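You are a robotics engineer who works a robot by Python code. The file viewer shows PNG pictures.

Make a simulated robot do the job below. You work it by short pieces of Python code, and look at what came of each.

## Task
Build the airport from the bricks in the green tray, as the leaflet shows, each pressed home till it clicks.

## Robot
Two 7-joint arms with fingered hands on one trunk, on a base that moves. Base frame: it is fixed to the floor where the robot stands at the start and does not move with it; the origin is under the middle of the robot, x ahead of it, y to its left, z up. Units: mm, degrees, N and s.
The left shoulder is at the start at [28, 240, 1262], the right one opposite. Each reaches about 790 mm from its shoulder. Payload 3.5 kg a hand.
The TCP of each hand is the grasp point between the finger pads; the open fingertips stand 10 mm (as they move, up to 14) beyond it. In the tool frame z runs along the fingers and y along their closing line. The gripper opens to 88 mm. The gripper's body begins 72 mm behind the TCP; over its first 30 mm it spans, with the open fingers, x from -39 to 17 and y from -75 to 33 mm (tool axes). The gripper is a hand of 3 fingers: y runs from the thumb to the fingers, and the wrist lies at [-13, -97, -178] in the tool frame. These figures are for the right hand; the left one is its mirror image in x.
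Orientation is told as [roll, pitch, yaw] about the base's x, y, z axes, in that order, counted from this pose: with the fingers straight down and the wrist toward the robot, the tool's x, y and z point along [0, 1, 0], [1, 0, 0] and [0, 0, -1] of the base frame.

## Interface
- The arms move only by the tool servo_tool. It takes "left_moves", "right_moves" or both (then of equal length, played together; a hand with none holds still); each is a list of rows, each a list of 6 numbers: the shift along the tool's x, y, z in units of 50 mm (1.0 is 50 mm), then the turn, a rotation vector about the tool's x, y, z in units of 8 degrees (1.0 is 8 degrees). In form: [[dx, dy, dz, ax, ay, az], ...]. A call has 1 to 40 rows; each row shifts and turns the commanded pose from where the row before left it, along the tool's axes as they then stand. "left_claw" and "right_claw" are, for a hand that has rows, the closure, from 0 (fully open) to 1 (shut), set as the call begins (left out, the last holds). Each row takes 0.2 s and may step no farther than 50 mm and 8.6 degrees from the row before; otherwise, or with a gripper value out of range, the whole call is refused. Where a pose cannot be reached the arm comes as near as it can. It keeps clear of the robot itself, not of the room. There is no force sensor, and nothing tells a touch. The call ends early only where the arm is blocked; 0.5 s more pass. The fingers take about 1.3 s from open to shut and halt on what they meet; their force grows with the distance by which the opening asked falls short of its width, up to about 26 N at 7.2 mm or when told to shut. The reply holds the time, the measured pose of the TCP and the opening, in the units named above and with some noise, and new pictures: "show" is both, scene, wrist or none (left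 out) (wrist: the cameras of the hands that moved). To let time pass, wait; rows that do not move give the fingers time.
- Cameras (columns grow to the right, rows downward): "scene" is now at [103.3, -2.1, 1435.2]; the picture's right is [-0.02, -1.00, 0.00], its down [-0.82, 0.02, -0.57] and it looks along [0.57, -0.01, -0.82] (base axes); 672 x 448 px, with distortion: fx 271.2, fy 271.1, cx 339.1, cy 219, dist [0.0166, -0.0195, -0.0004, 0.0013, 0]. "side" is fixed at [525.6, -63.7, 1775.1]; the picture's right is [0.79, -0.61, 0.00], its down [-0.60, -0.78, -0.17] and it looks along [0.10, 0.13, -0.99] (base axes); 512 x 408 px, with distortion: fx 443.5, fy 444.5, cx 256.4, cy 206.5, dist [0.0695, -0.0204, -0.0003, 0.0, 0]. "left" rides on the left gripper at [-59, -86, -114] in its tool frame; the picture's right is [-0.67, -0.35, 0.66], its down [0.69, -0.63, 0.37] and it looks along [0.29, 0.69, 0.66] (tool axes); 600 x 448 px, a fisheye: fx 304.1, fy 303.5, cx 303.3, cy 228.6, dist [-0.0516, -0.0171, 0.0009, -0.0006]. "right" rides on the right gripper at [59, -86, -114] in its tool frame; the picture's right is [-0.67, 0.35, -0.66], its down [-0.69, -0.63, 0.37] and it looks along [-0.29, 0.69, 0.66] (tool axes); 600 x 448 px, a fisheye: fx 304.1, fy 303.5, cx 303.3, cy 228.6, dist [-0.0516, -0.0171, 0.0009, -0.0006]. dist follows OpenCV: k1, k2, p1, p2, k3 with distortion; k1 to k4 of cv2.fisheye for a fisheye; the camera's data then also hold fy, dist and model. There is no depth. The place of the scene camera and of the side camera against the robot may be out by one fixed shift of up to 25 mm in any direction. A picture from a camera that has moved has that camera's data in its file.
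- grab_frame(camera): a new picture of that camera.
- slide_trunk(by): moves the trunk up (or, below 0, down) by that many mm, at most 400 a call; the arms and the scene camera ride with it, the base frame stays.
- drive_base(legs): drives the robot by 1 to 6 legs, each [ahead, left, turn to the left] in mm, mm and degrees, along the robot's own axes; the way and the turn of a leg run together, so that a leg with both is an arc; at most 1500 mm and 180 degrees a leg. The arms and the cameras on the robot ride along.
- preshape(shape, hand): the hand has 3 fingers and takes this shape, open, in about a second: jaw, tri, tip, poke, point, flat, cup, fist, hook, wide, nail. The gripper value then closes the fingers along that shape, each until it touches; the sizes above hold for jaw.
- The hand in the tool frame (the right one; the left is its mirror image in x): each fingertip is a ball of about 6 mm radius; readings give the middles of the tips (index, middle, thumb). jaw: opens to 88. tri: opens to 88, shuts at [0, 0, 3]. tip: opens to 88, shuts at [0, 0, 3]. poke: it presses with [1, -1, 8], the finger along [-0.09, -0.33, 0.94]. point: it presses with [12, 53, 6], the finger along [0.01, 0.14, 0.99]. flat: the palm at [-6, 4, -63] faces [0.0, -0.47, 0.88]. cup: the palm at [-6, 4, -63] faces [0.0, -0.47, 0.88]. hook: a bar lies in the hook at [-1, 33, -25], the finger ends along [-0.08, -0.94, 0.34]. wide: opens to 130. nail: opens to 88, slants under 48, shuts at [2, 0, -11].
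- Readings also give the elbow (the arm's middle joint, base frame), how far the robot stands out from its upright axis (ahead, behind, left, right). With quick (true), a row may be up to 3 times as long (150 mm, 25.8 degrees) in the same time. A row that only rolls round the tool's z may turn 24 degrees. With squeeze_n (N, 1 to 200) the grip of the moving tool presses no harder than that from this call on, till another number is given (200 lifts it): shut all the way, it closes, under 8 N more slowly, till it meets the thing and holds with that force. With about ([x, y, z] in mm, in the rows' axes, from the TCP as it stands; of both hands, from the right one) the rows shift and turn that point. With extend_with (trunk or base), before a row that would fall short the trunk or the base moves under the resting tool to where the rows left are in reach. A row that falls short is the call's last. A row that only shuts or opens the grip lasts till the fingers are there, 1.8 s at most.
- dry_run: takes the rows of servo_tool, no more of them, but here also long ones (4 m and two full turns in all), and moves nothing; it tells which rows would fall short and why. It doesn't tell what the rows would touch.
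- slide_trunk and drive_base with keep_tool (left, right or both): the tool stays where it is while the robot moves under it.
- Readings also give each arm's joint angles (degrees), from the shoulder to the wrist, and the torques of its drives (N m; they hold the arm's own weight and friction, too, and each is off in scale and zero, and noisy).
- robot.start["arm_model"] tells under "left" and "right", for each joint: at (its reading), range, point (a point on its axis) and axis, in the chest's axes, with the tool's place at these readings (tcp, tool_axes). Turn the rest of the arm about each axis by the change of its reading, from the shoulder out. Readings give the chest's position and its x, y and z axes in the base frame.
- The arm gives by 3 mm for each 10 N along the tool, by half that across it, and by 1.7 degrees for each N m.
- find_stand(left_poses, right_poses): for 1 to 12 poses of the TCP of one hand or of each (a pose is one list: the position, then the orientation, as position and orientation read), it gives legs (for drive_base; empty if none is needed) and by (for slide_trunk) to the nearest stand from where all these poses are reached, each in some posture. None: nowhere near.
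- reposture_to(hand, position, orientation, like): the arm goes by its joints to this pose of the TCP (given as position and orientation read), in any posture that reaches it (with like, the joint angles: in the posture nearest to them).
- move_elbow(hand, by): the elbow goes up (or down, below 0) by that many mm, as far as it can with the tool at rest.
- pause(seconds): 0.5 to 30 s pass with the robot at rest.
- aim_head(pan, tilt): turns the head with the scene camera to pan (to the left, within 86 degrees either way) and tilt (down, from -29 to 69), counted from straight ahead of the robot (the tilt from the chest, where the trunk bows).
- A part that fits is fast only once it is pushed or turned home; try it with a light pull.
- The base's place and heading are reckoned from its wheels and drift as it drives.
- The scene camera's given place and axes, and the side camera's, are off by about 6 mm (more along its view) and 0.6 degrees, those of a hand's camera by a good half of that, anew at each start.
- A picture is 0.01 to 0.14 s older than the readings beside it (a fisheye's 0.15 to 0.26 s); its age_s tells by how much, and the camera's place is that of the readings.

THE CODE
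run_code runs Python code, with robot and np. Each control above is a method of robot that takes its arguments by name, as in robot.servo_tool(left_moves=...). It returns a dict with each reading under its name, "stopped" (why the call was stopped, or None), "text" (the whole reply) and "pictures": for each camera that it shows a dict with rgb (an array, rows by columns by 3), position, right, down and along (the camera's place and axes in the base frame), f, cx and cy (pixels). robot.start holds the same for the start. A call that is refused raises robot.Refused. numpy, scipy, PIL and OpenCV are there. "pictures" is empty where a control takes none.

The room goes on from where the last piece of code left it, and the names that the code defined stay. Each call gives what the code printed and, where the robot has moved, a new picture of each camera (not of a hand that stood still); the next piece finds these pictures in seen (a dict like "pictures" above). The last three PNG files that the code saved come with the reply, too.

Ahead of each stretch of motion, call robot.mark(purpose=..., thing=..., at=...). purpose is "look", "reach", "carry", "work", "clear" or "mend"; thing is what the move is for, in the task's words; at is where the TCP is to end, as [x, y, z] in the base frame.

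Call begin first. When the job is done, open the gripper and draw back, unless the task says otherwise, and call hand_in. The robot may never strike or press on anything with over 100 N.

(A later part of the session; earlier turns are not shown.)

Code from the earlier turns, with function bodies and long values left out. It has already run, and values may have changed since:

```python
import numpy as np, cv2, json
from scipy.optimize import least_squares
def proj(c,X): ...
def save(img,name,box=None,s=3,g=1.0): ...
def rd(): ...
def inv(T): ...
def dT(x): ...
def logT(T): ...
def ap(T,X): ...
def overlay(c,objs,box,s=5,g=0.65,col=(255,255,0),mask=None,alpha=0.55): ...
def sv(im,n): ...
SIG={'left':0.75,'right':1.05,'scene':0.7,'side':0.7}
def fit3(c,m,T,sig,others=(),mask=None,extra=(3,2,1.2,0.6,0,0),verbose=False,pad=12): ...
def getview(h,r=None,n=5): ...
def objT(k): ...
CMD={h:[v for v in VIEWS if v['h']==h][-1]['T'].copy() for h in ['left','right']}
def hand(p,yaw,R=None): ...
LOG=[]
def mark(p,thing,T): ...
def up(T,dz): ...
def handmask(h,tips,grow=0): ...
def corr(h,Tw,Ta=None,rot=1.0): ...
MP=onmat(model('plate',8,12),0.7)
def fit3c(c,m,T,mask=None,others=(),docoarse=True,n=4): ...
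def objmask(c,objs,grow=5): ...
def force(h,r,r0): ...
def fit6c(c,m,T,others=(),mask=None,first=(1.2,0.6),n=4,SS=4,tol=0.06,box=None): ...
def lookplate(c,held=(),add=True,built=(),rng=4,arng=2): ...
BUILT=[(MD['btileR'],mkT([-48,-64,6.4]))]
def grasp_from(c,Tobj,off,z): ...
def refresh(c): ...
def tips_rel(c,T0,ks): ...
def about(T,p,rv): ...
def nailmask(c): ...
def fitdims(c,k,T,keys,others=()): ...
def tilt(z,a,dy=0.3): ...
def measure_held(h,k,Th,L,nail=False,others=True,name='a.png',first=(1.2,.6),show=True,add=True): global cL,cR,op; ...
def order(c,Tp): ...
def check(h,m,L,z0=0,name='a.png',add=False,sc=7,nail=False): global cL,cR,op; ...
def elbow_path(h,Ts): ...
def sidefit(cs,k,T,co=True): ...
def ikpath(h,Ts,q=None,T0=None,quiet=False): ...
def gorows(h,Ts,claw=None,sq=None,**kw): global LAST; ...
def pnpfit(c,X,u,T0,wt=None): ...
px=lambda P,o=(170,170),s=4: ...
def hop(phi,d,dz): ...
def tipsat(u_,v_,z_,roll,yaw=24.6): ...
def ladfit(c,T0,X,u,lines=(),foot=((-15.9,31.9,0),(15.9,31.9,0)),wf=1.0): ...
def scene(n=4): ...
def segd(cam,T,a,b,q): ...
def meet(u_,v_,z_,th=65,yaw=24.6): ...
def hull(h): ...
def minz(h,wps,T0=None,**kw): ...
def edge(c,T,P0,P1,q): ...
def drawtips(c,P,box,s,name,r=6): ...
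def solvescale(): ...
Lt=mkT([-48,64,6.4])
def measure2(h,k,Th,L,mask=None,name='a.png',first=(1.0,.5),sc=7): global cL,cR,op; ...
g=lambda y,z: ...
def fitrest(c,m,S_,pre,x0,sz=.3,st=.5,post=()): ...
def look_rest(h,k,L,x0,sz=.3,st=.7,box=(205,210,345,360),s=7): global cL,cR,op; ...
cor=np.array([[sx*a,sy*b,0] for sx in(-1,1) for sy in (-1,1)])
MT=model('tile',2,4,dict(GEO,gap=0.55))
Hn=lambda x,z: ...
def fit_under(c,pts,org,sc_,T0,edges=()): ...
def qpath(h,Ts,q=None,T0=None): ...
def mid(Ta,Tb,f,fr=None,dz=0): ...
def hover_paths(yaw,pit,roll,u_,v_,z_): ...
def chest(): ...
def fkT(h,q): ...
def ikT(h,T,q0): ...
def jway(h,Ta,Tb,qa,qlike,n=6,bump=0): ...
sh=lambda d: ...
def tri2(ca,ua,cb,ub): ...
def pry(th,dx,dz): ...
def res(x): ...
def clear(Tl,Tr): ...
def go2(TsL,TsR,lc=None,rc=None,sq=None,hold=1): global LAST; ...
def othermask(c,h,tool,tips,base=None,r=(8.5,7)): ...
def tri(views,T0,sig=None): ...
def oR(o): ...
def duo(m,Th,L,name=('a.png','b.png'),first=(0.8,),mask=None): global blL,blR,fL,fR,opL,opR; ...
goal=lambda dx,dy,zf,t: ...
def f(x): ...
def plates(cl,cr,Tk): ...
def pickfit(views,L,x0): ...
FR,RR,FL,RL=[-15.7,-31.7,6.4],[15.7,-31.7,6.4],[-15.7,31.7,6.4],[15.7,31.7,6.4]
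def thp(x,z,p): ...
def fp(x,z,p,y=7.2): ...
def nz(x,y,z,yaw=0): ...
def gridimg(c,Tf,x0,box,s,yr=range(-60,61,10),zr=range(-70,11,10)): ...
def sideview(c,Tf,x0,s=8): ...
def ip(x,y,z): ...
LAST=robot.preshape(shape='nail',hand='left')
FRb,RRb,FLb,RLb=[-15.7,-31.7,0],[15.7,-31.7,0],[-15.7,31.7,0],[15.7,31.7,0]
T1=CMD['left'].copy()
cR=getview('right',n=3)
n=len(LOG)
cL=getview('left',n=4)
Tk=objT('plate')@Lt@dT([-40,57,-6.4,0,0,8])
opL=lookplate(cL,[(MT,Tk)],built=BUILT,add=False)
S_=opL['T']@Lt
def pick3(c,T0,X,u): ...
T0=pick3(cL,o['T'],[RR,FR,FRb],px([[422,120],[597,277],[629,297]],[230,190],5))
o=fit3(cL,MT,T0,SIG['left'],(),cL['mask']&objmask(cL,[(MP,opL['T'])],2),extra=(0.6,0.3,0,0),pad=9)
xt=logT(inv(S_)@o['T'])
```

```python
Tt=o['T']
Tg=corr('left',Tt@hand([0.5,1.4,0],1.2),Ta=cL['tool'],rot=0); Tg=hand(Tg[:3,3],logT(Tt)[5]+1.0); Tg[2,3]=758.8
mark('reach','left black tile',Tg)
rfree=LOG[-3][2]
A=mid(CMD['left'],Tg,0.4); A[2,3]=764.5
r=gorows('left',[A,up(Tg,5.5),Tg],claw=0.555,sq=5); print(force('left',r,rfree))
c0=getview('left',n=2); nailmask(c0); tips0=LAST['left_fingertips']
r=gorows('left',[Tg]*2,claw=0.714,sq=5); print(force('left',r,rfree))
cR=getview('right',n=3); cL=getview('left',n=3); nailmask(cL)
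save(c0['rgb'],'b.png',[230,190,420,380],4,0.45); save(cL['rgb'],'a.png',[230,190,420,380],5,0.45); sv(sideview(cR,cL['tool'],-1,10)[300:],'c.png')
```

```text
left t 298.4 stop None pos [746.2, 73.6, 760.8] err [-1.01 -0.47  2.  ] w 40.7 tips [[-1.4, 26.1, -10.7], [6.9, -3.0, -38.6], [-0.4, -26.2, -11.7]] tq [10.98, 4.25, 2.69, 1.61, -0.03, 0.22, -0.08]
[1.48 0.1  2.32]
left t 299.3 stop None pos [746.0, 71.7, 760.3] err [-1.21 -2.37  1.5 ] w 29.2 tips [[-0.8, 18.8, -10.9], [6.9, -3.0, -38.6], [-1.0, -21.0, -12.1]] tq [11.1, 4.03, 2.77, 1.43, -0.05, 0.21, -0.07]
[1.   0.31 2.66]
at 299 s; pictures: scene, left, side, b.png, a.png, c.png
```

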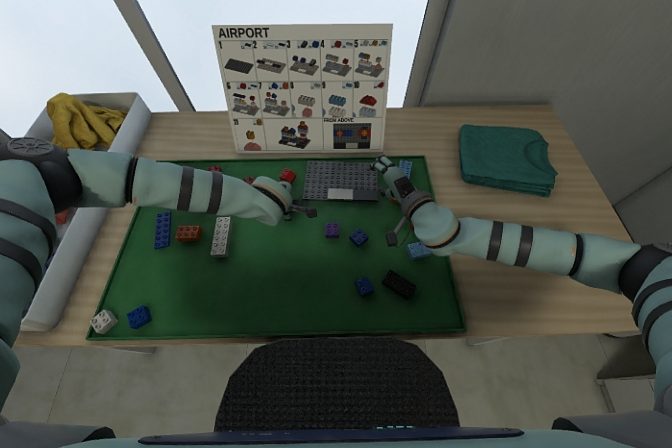

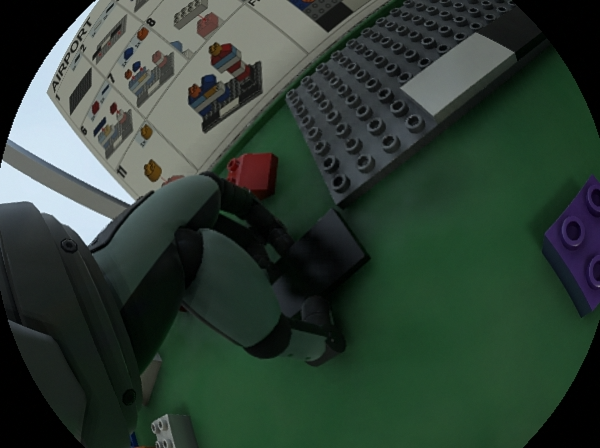

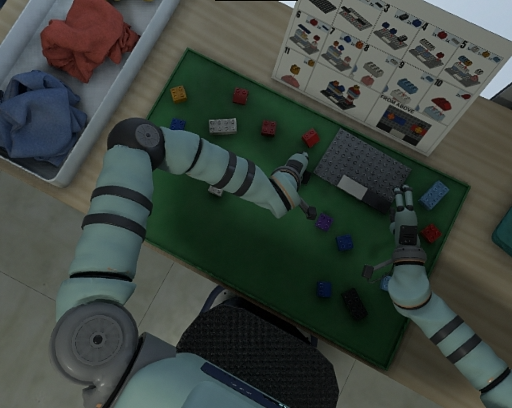

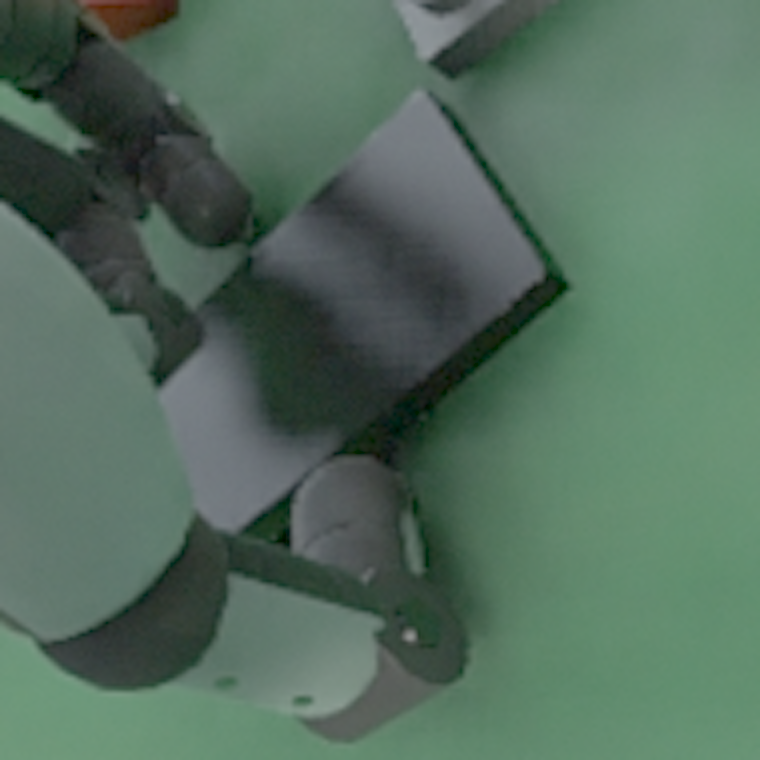

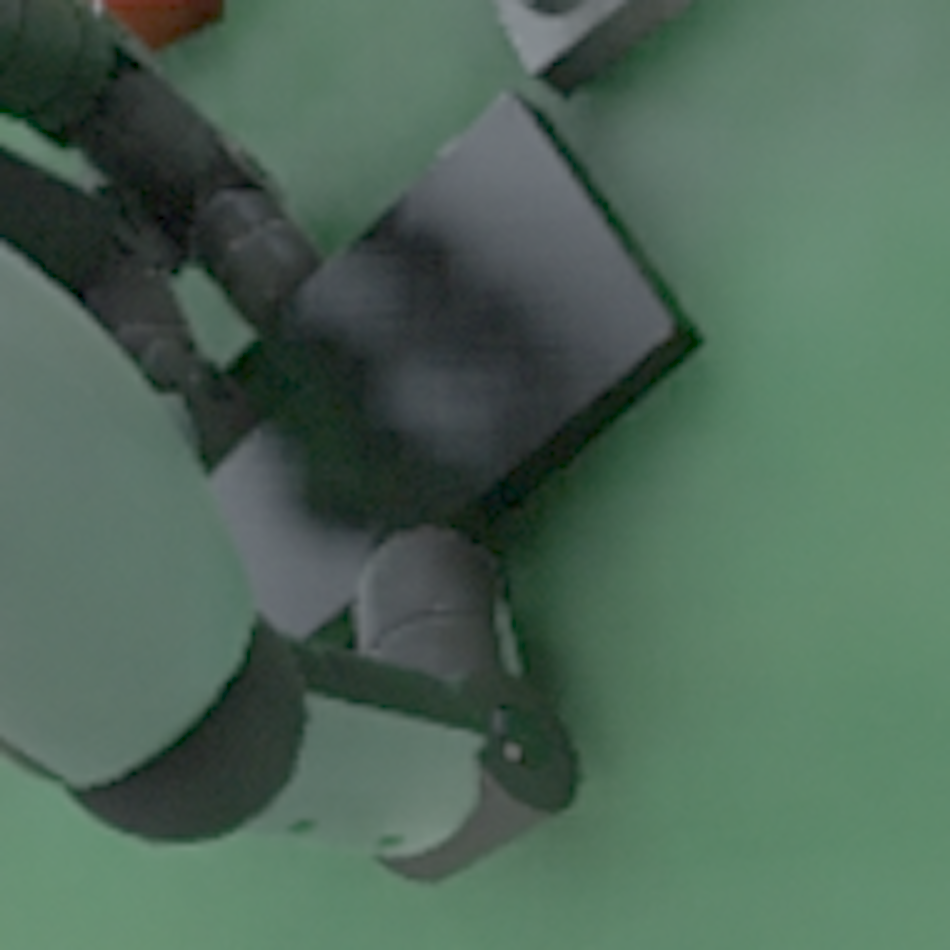

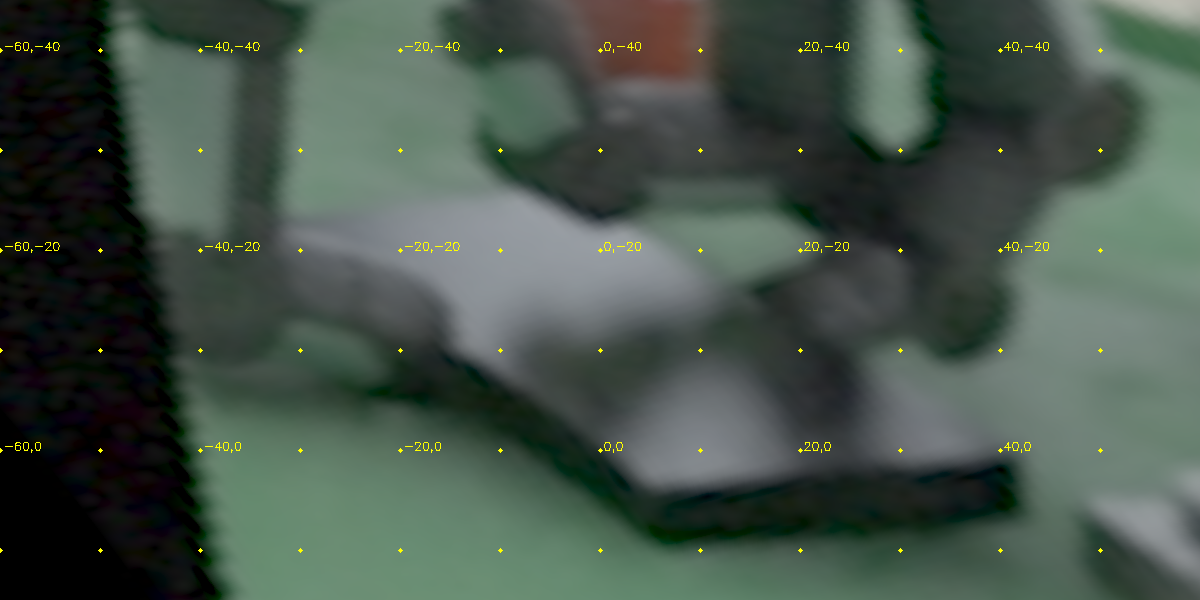

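```python
g=robot.grab_frame(camera='left'); print([k for k in g if k!='text' and k!='pictures'])
if 'left_width' in g: print(g['time_s'],g['left_width'],g['left_fingertips'],g['left_position']); LAST=g
cR=getview('right',n=5); cL=getview('left',n=5); nailmask(cL)
opL=lookplate(cL,[(MT,Tt)],built=BUILT,add=False); S_=opL['T']@Lt
cR['mask']=handmask('right',LAST['right_fingertips'],1)
opR=fit6c(cR,MP,opL['T'],mask=cR['mask']&objmask(cR,[(mm,opL['T']@l) for mm,l in BUILT],3),first=(1.2,.6)); print('R',logT(inv(opL['T'])@opR['T']),opR['rms'])
bL=[250,195,390,350]; bR=[10,105,90,185]
save(cL['rgb'],'a.png',bL,7,0.45); save(cR['rgb'],'b.png',bR,12,0.45)
```

```text
['stopped', 'taken']
 plate search [-2.    0.   -0.25] [871.59 -16.85 765.39  -0.01   0.09  20.82] rms 5.33
R [ 1.36  1.22  0.08 -0.01 -0.09  0.12] 5.881189226950217
at 299 s; pictures: a.png, b.png
```

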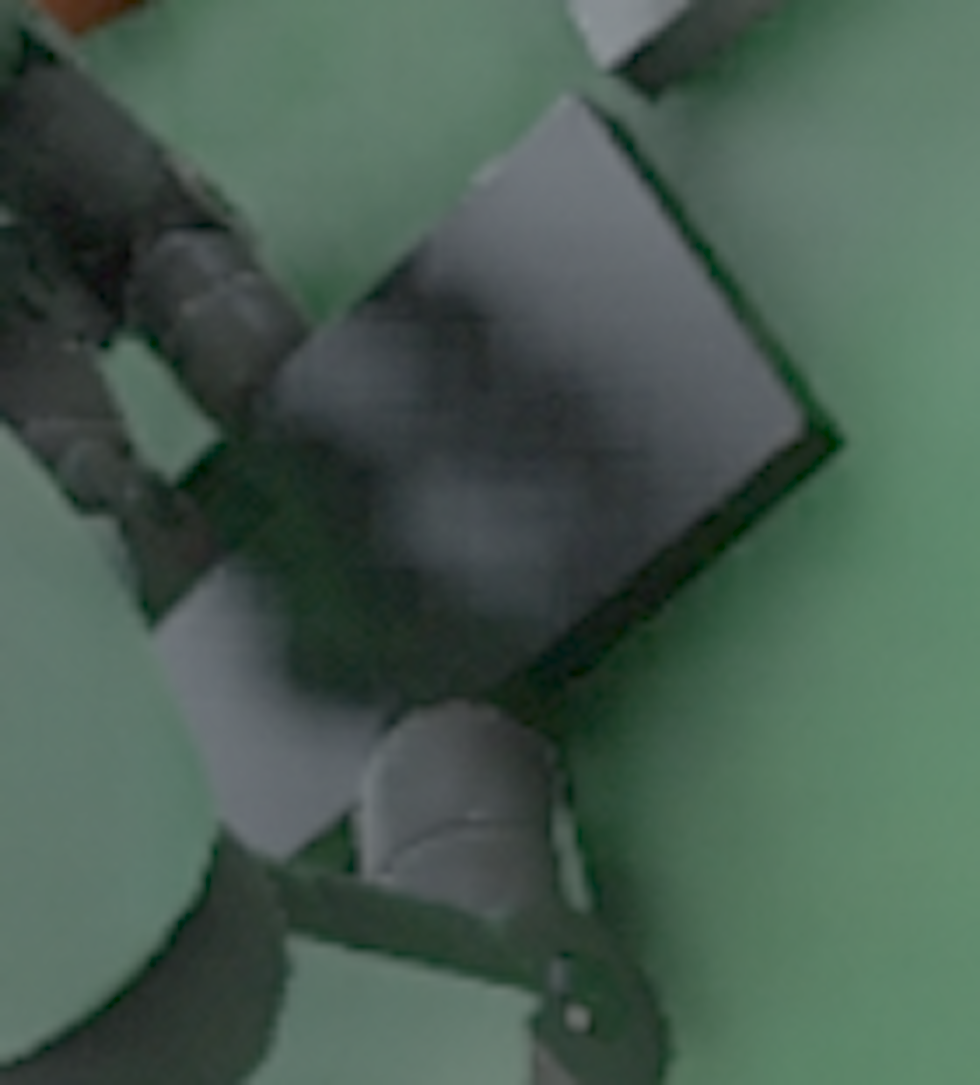

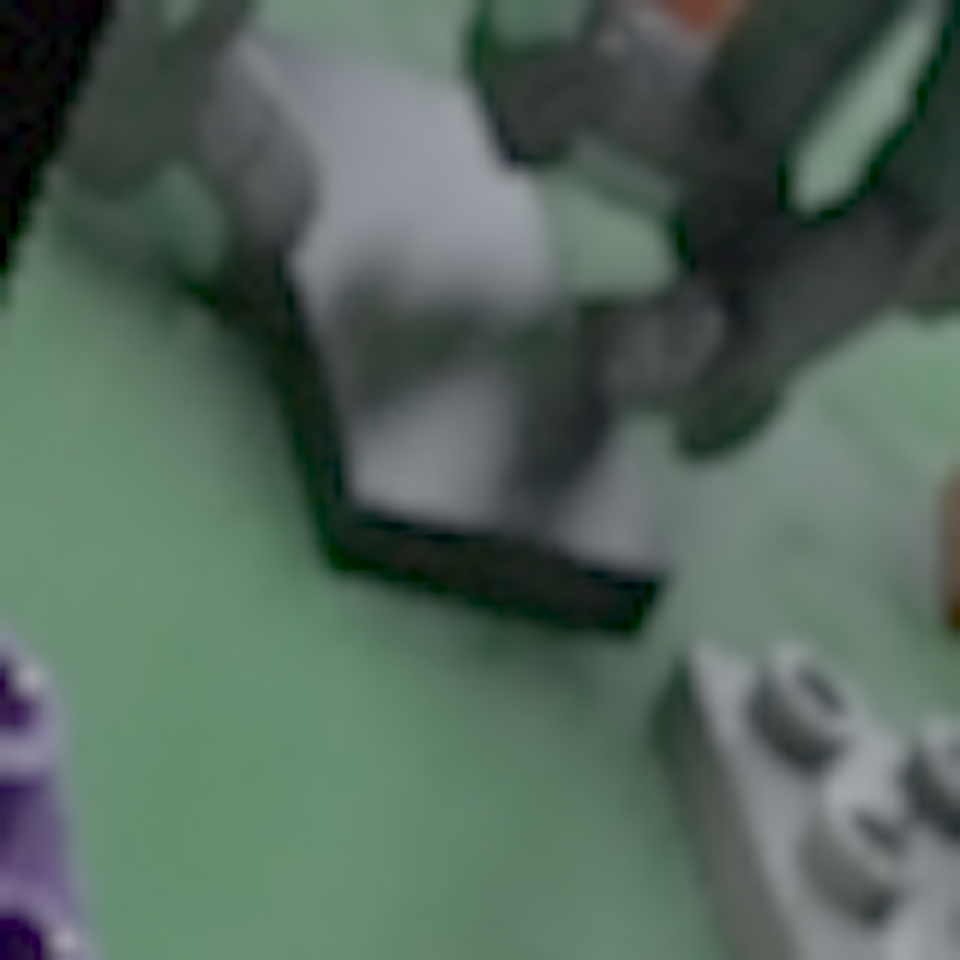

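```python
Lk=pickfit([(cL,opL['T'],[RR,FR,FRb],px([[570,92],[806,420],[846,440]],bL[:2],7)),(cR,opR['T'],[FR,FRb,RR,RRb],px([[355,500],[332,568],[668,577],[640,635]],bR[:2],12))],Lt,[-39,62,-5,0,-4,8])
print(ap(inv(Lt)@Lk,cor)[:,2]+6.4)
cR['mask']=othermask(cR,'left',cL['tool'],LAST['left_fingertips'],handmask('right',LAST['right_fingertips'],1))
fL=fit6c(cL,MT,opL['T']@Lk,others=[(MP,opL['T'])],first=(0.4,)); fR=fit6c(cR,MT,opR['T']@Lk,others=[(MP,opR['T'])],first=(0.4,))
print(logT(inv(S_)@fL['T']),fL['sd'],logT(inv(opR['T']@Lt)@fR['T']),fR['sd'])
L2=tri([(cL,opL['T'],fL),(cR,opR['T'],fR)],Lk); print(logT(inv(Lt)@L2),ap(inv(Lt)@L2,cor)[:,2]+6.4)
print('tips rel tile',ap(inv(opL['T']@L2)@cL['tool'],LAST['left_fingertips']))
sv(overlay(cL,[(MP,opL['T']),(MT,opL['T']@L2)],bL,7,alpha=.3,g=0.45),'a.png'); sv(overlay(cR,[(MP,opR['T']),(MT,opR['T']@L2)],bR,12,alpha=.3,g=0.45),'b.png')
```

```text
[-38.57  62.73  -1.89   4.96  -4.27   9.5 ] [-0.5  0.   0.3 -0.3  0.3  1.1  1.3 -0.6 -0.6  0.6  1.3 -0.4 -0.3  1. ]
[0.67 5.77 3.26 8.35]
[-38.02  63.21  -3.59   5.43  -6.72  10.71] [0.12 0.12 0.62 0.43 0.42 0.26] [-48.16  50.42   1.48   2.67  -1.95  15.15] [0.8  0.39 4.83 0.55 1.64 0.93]
res [ 0.3 -0.3 -0.2  1.5  0.2 -0.2 -2.3  0.7  1.2 -2.  -1.3 -0.2] sd [0.89 0.63 1.2  0.86 0.92 0.77]
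[-38.56  62.84  -3.28   4.47  -5.4   10.93] [-0.66  3.7   2.54  6.91]
tips rel tile [[ 20.47  -0.23   0.32]
 [  1.79  10.29  29.34]
 [-18.99   1.08   5.43]]
at 299 s; pictures: a.png, b.png
```

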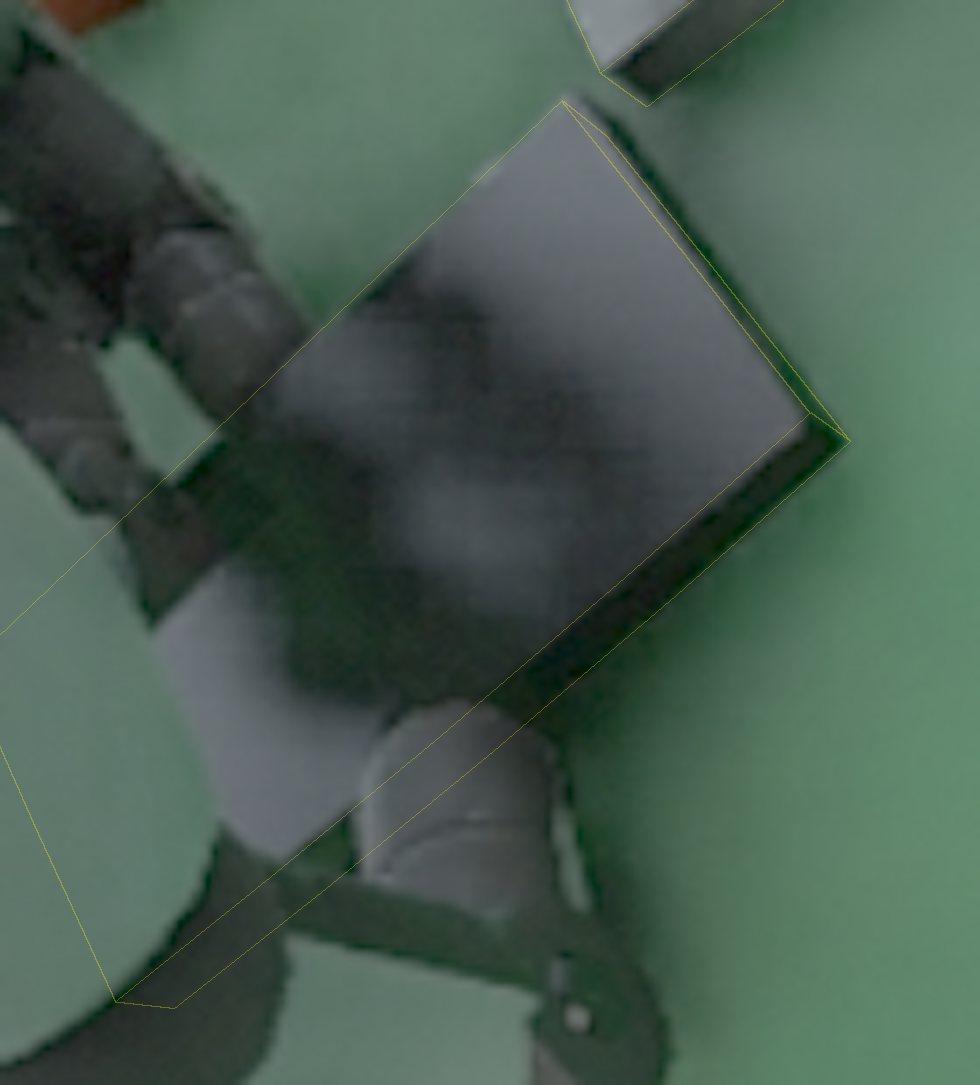

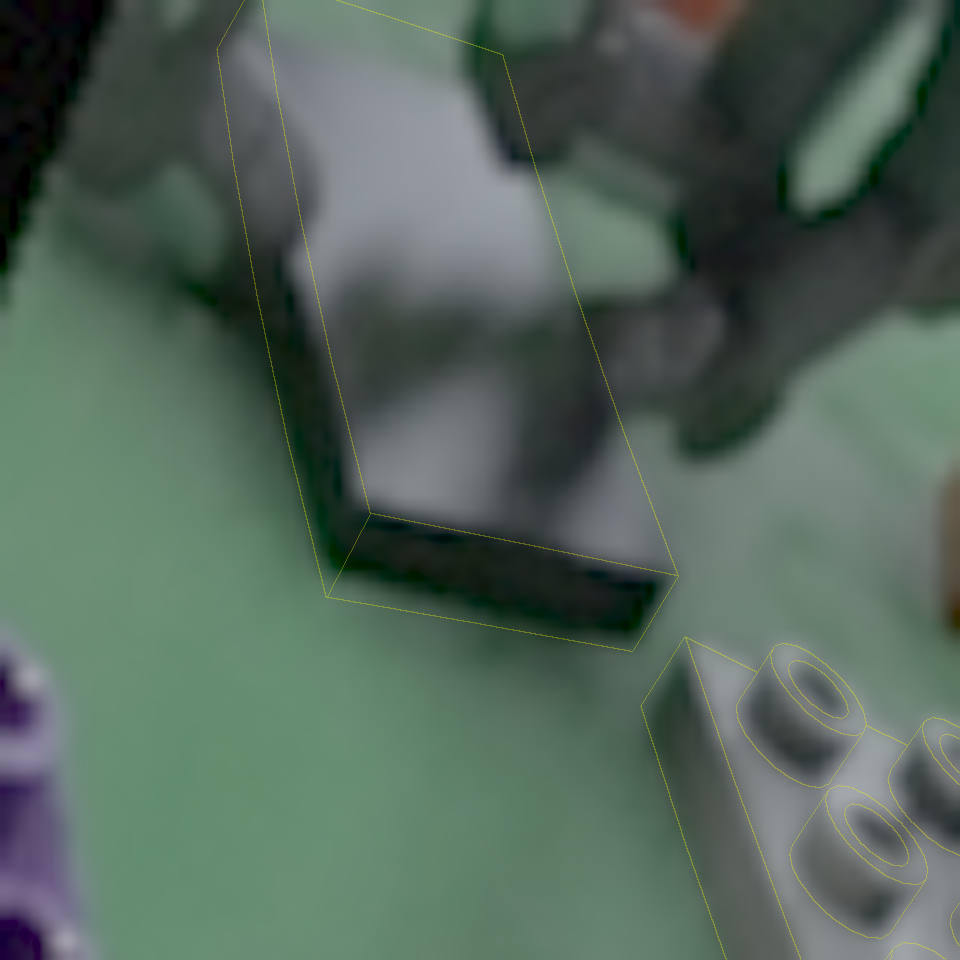

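```python
Lk=pickfit([(cL,opL['T'],[RR,FR,FRb],px([[570,92],[806,420],[846,440]],bL[:2],7)),(cR,opR['T'],[FR,FRb,RR,RRb,FL,RL],px([[355,500],[330,572],[668,577],[638,640],[243,33],[500,92]],bR[:2],12))],Lt,[-39,62,-5,0,-4,8])
print(ap(inv(Lt)@Lk,cor)[:,2]+6.4)
print('tips rel tile',ap(inv(opL['T']@Lk)@cL['tool'],LAST['left_fingertips']))
sv(overlay(cL,[(MP,opL['T']),(MT,opL['T']@Lk)],bL,7,alpha=.3,g=0.45),'a.png'); sv(overlay(cR,[(MP,opR['T']),(MT,opR['T']@Lk)],bR,12,alpha=.3,g=0.45),'b.png')
```

```text
[-37.7   62.63  -4.68   0.28  -5.75   8.61] [-0.8 -0.2  0.   0.4  0.7  0.8  1.  -0.4 -0.4  1.   1.4 -0.5  0.3  0.9  0.2 -1.2 -0.5  1. ]
[0.21 0.04 3.4  3.23]
tips rel tile [[ 19.79   0.84   1.8 ]
 [  0.8    8.46  31.51]
 [-19.68   0.31   6.97]]
at 299 s; pictures: a.png, b.png
```

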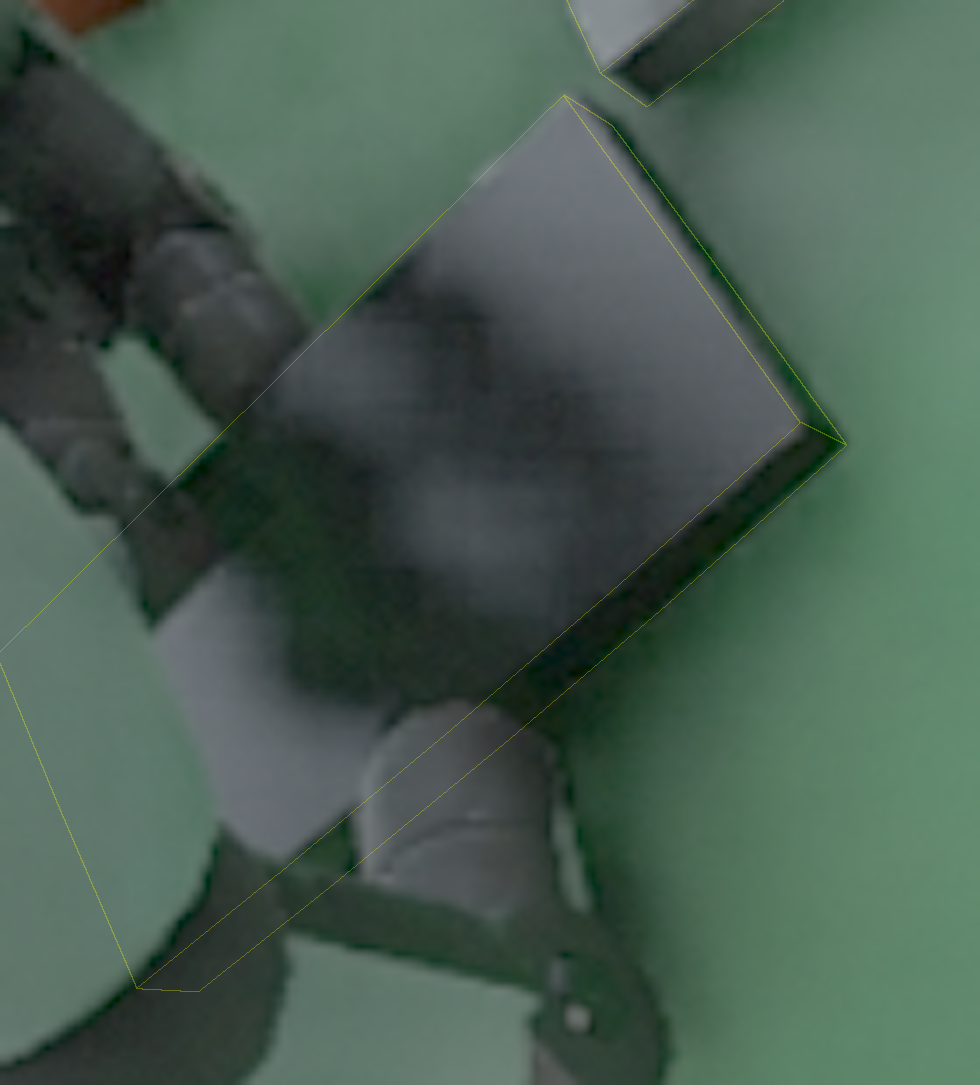

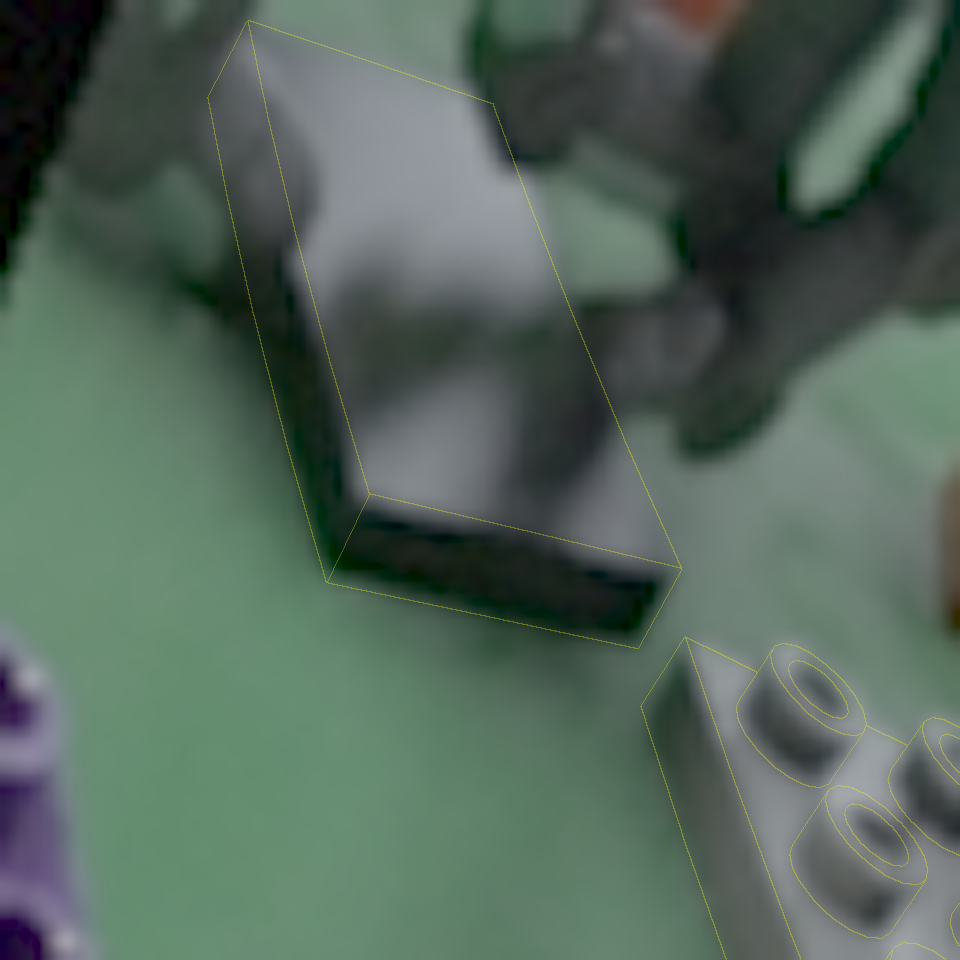

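```python
ThL=inv(cL['tool'])@opL['T']@Lk
mark('carry','left black tile',up(Tg,21))
r=gorows('left',[up(Tg,6),up(Tg,14),up(Tg,21)])
cR=getview('right',n=3); cL=getview('left',n=3); nailmask(cL)
bR=[20,80,120,185]
sv(overlay(cL,[(MT,cL['tool']@ThL)],bL,7,alpha=.2,g=0.45),'a.png'); save(cR['rgb'],'b.png',bR,10,0.45)
```

```text
left t 300.4 stop None pos [745.2, 74.0, 779.5] err [-2.01 -0.07 -0.3 ] w 23.7 tips [[-1.9, 17.5, -10.8], [7.0, -2.9, -44.7], [-0.9, -18.8, -11.9]] tq [13.15, 4.91, 3.61, 1.15, -0.32, -0.16, -0.02]
at 300 s; pictures: scene, left, side, a.png, b.png
```

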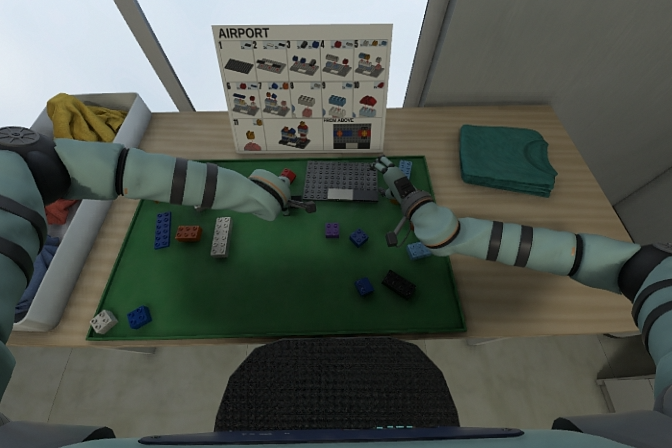

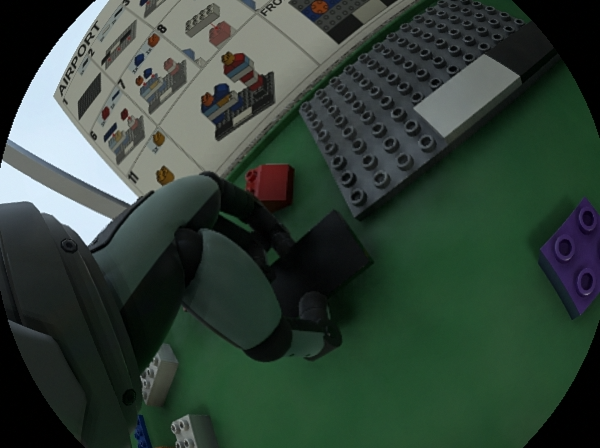

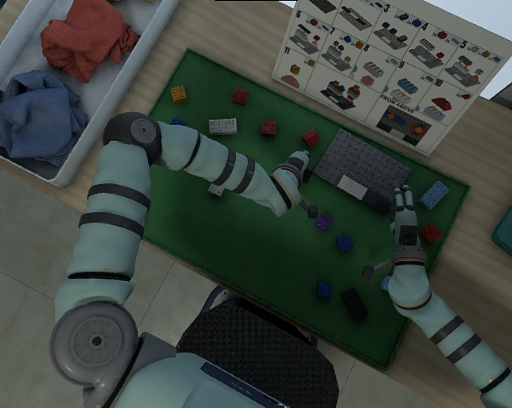

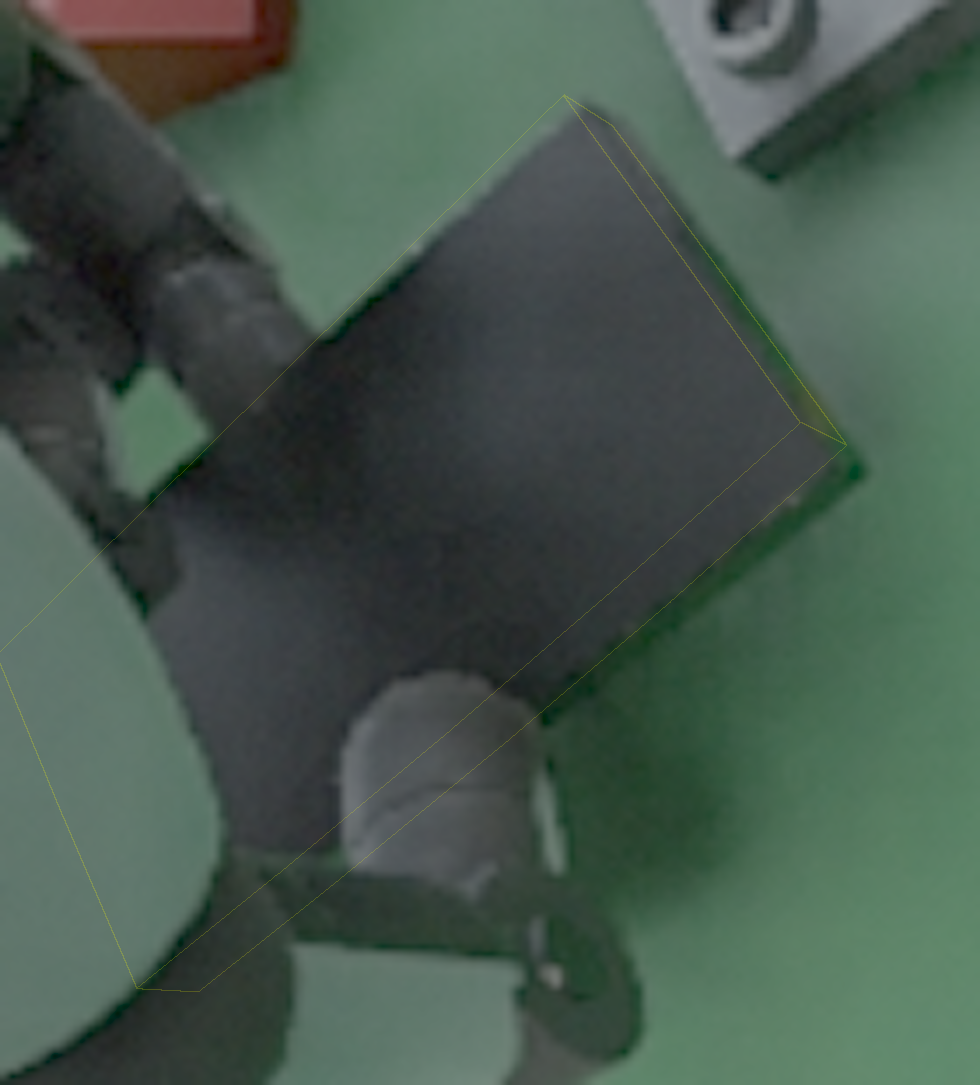

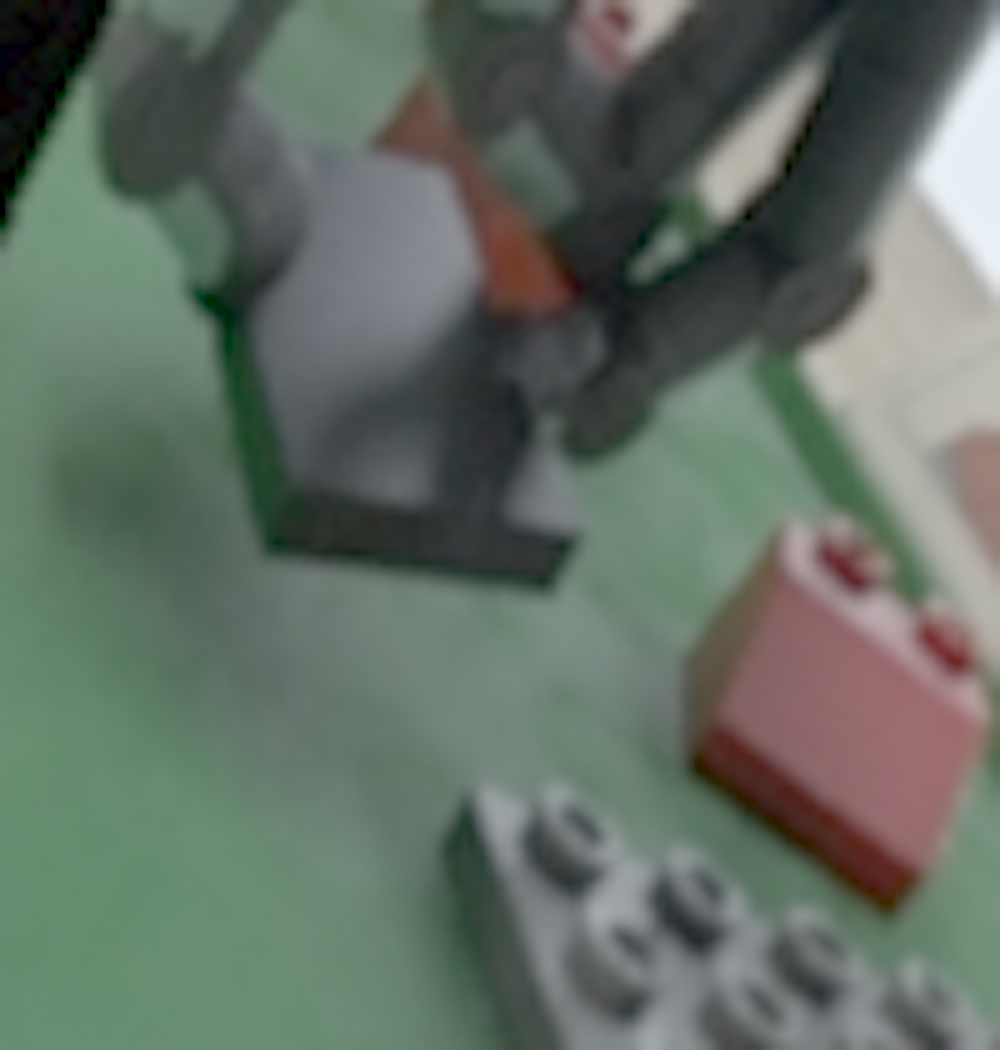

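```python
cR=getview('right',n=3); cL=getview('left',n=3); nailmask(cL)
save(cL['rgb'],'a.png',bL,7,0.45); save(cR['rgb'],'b.png',bR,10,0.45)
```

```text
at 300 s; pictures: a.png, b.png
```

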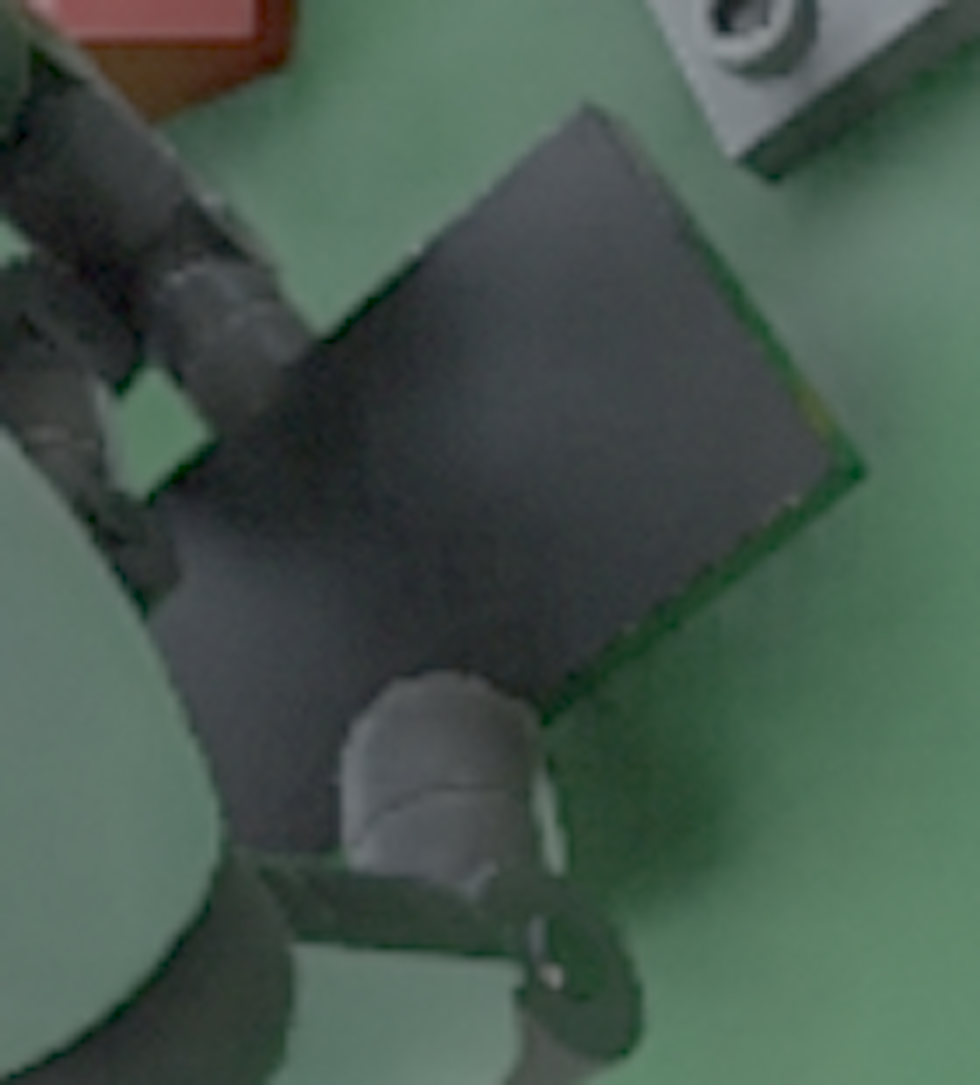

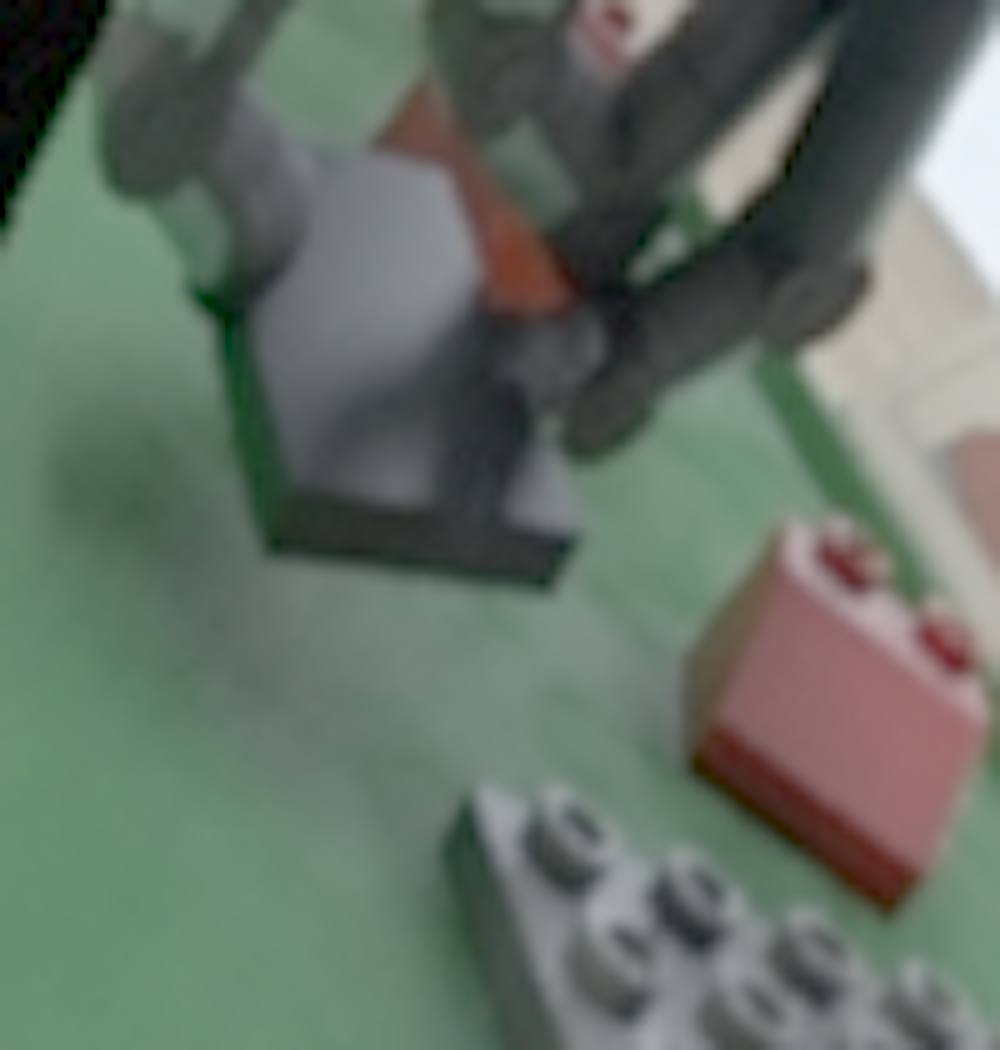

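```python
Tk=cL['tool']@ThL
opL=lookplate(cL,[(MT,Tk)],built=BUILT,add=False); S_=opL['T']@Lt
cR['mask']=handmask('right',LAST['right_fingertips'],1)
opR=fit6c(cR,MP,opL['T'],mask=cR['mask']&objmask(cR,[(mm,opL['T']@l) for mm,l in BUILT],3),first=(1.2,.6)); print('R',logT(inv(opL['T'])@opR['T']),opR['rms'])
Lk=pickfit([(cL,opL['T'],[RR,FR,FRb],px([[587,100],[832,458],[868,472]],bL[:2],7)),(cR,opR['T'],[FR,FRb,RR,RRb,RL],px([[293,485],[265,552],[582,535],[553,590],[448,165]],bR[:2],10))],Lt,[-39,62,13,0,-14,8])
print(ap(inv(Lt)@Lk,cor))
cR['mask']=othermask(cR,'left',cL['tool'],LAST['left_fingertips'],handmask('right',LAST['right_fingertips'],1))
fL=fit6c(cL,MT,opL['T']@Lk,others=[(MP,opL['T'])],first=(0.4,)); fR=fit6c(cR,MT,opR['T']@Lk,others=[(MP,opR['T'])],first=(0.4,))
print(logT(inv(S_)@fL['T']),fL['sd'],logT(inv(opR['T']@Lt)@fR['T']),fR['sd'])
L2=tri([(cL,opL['T'],fL),(cR,opR['T'],fR)],Lk); print(logT(inv(Lt)@L2))
for L_ in (Lk,L2): print('tips rel tile',ap(inv(opL['T']@L_)@cL['tool'],LAST['left_fingertips']).ravel(), logT(inv(cL['tool']@inv(hand([0,0,0],0)))@opL['T']@L_))
sv(overlay(cL,[(MP,opL['T']),(MT,opL['T']@L2)],bL,7,alpha=.3,g=0.45),'a.png'); sv(overlay(cR,[(MP,opR['T']),(MT,opR['T']@L2)],bR,10,alpha=.3,g=0.45),'b.png')
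```

```text
plate search [ 1.    0.5  -0.25] [872.07 -15.49 766.83  -0.     0.16  20.8 ] rms 5.36
R [ 0.67  0.08 -1.62 -0.01 -0.17  0.17] 5.660735214534395
[-37.93  62.41  13.13   2.08 -12.35   5.33] [-0.7 -1.3  0.   0.1 -0.1 -0.  -0.5 -0.7 -1.1  0.2  0.  -0.3 -0.6  1.2 -0.5 -0.3]
[[-50.33  29.27   8.88]
 [-56.45  92.75  10.54]
 [-19.4   32.07  15.72]
 [-25.53  95.56  17.38]]
[-37.49  62.6   11.42   1.71 -15.12   5.46] [0.07 0.04 0.32 0.34 0.36 0.15] [-34.8   67.03  11.46   1.87 -14.04   4.9 ] [0.23 0.14 2.47 0.48 0.6  0.59]
res [-0.6  0.5 -0.6  0.3  0.2  0.2  1.9 -0.9 -0.6 -0.1  0.2 -0.7] sd [0.34 0.38 0.57 0.79 0.76 0.56]
[-38.38  61.63  12.89   1.69 -14.8    5.52]
tips rel tile [ 17.83   1.01  -0.27   4.69   9.74  37.09 -17.35  -0.19   8.69] [  0.01  -1.71   7.18   1.48 -12.54  -3.72]
tips rel tile [ 18.38   1.66  -0.93   6.87  10.14  37.02 -16.4    0.55   9.5 ] [ -0.56  -2.41   6.93   0.9  -14.95  -3.53]
at 300 s; pictures: a.png, b.png
```

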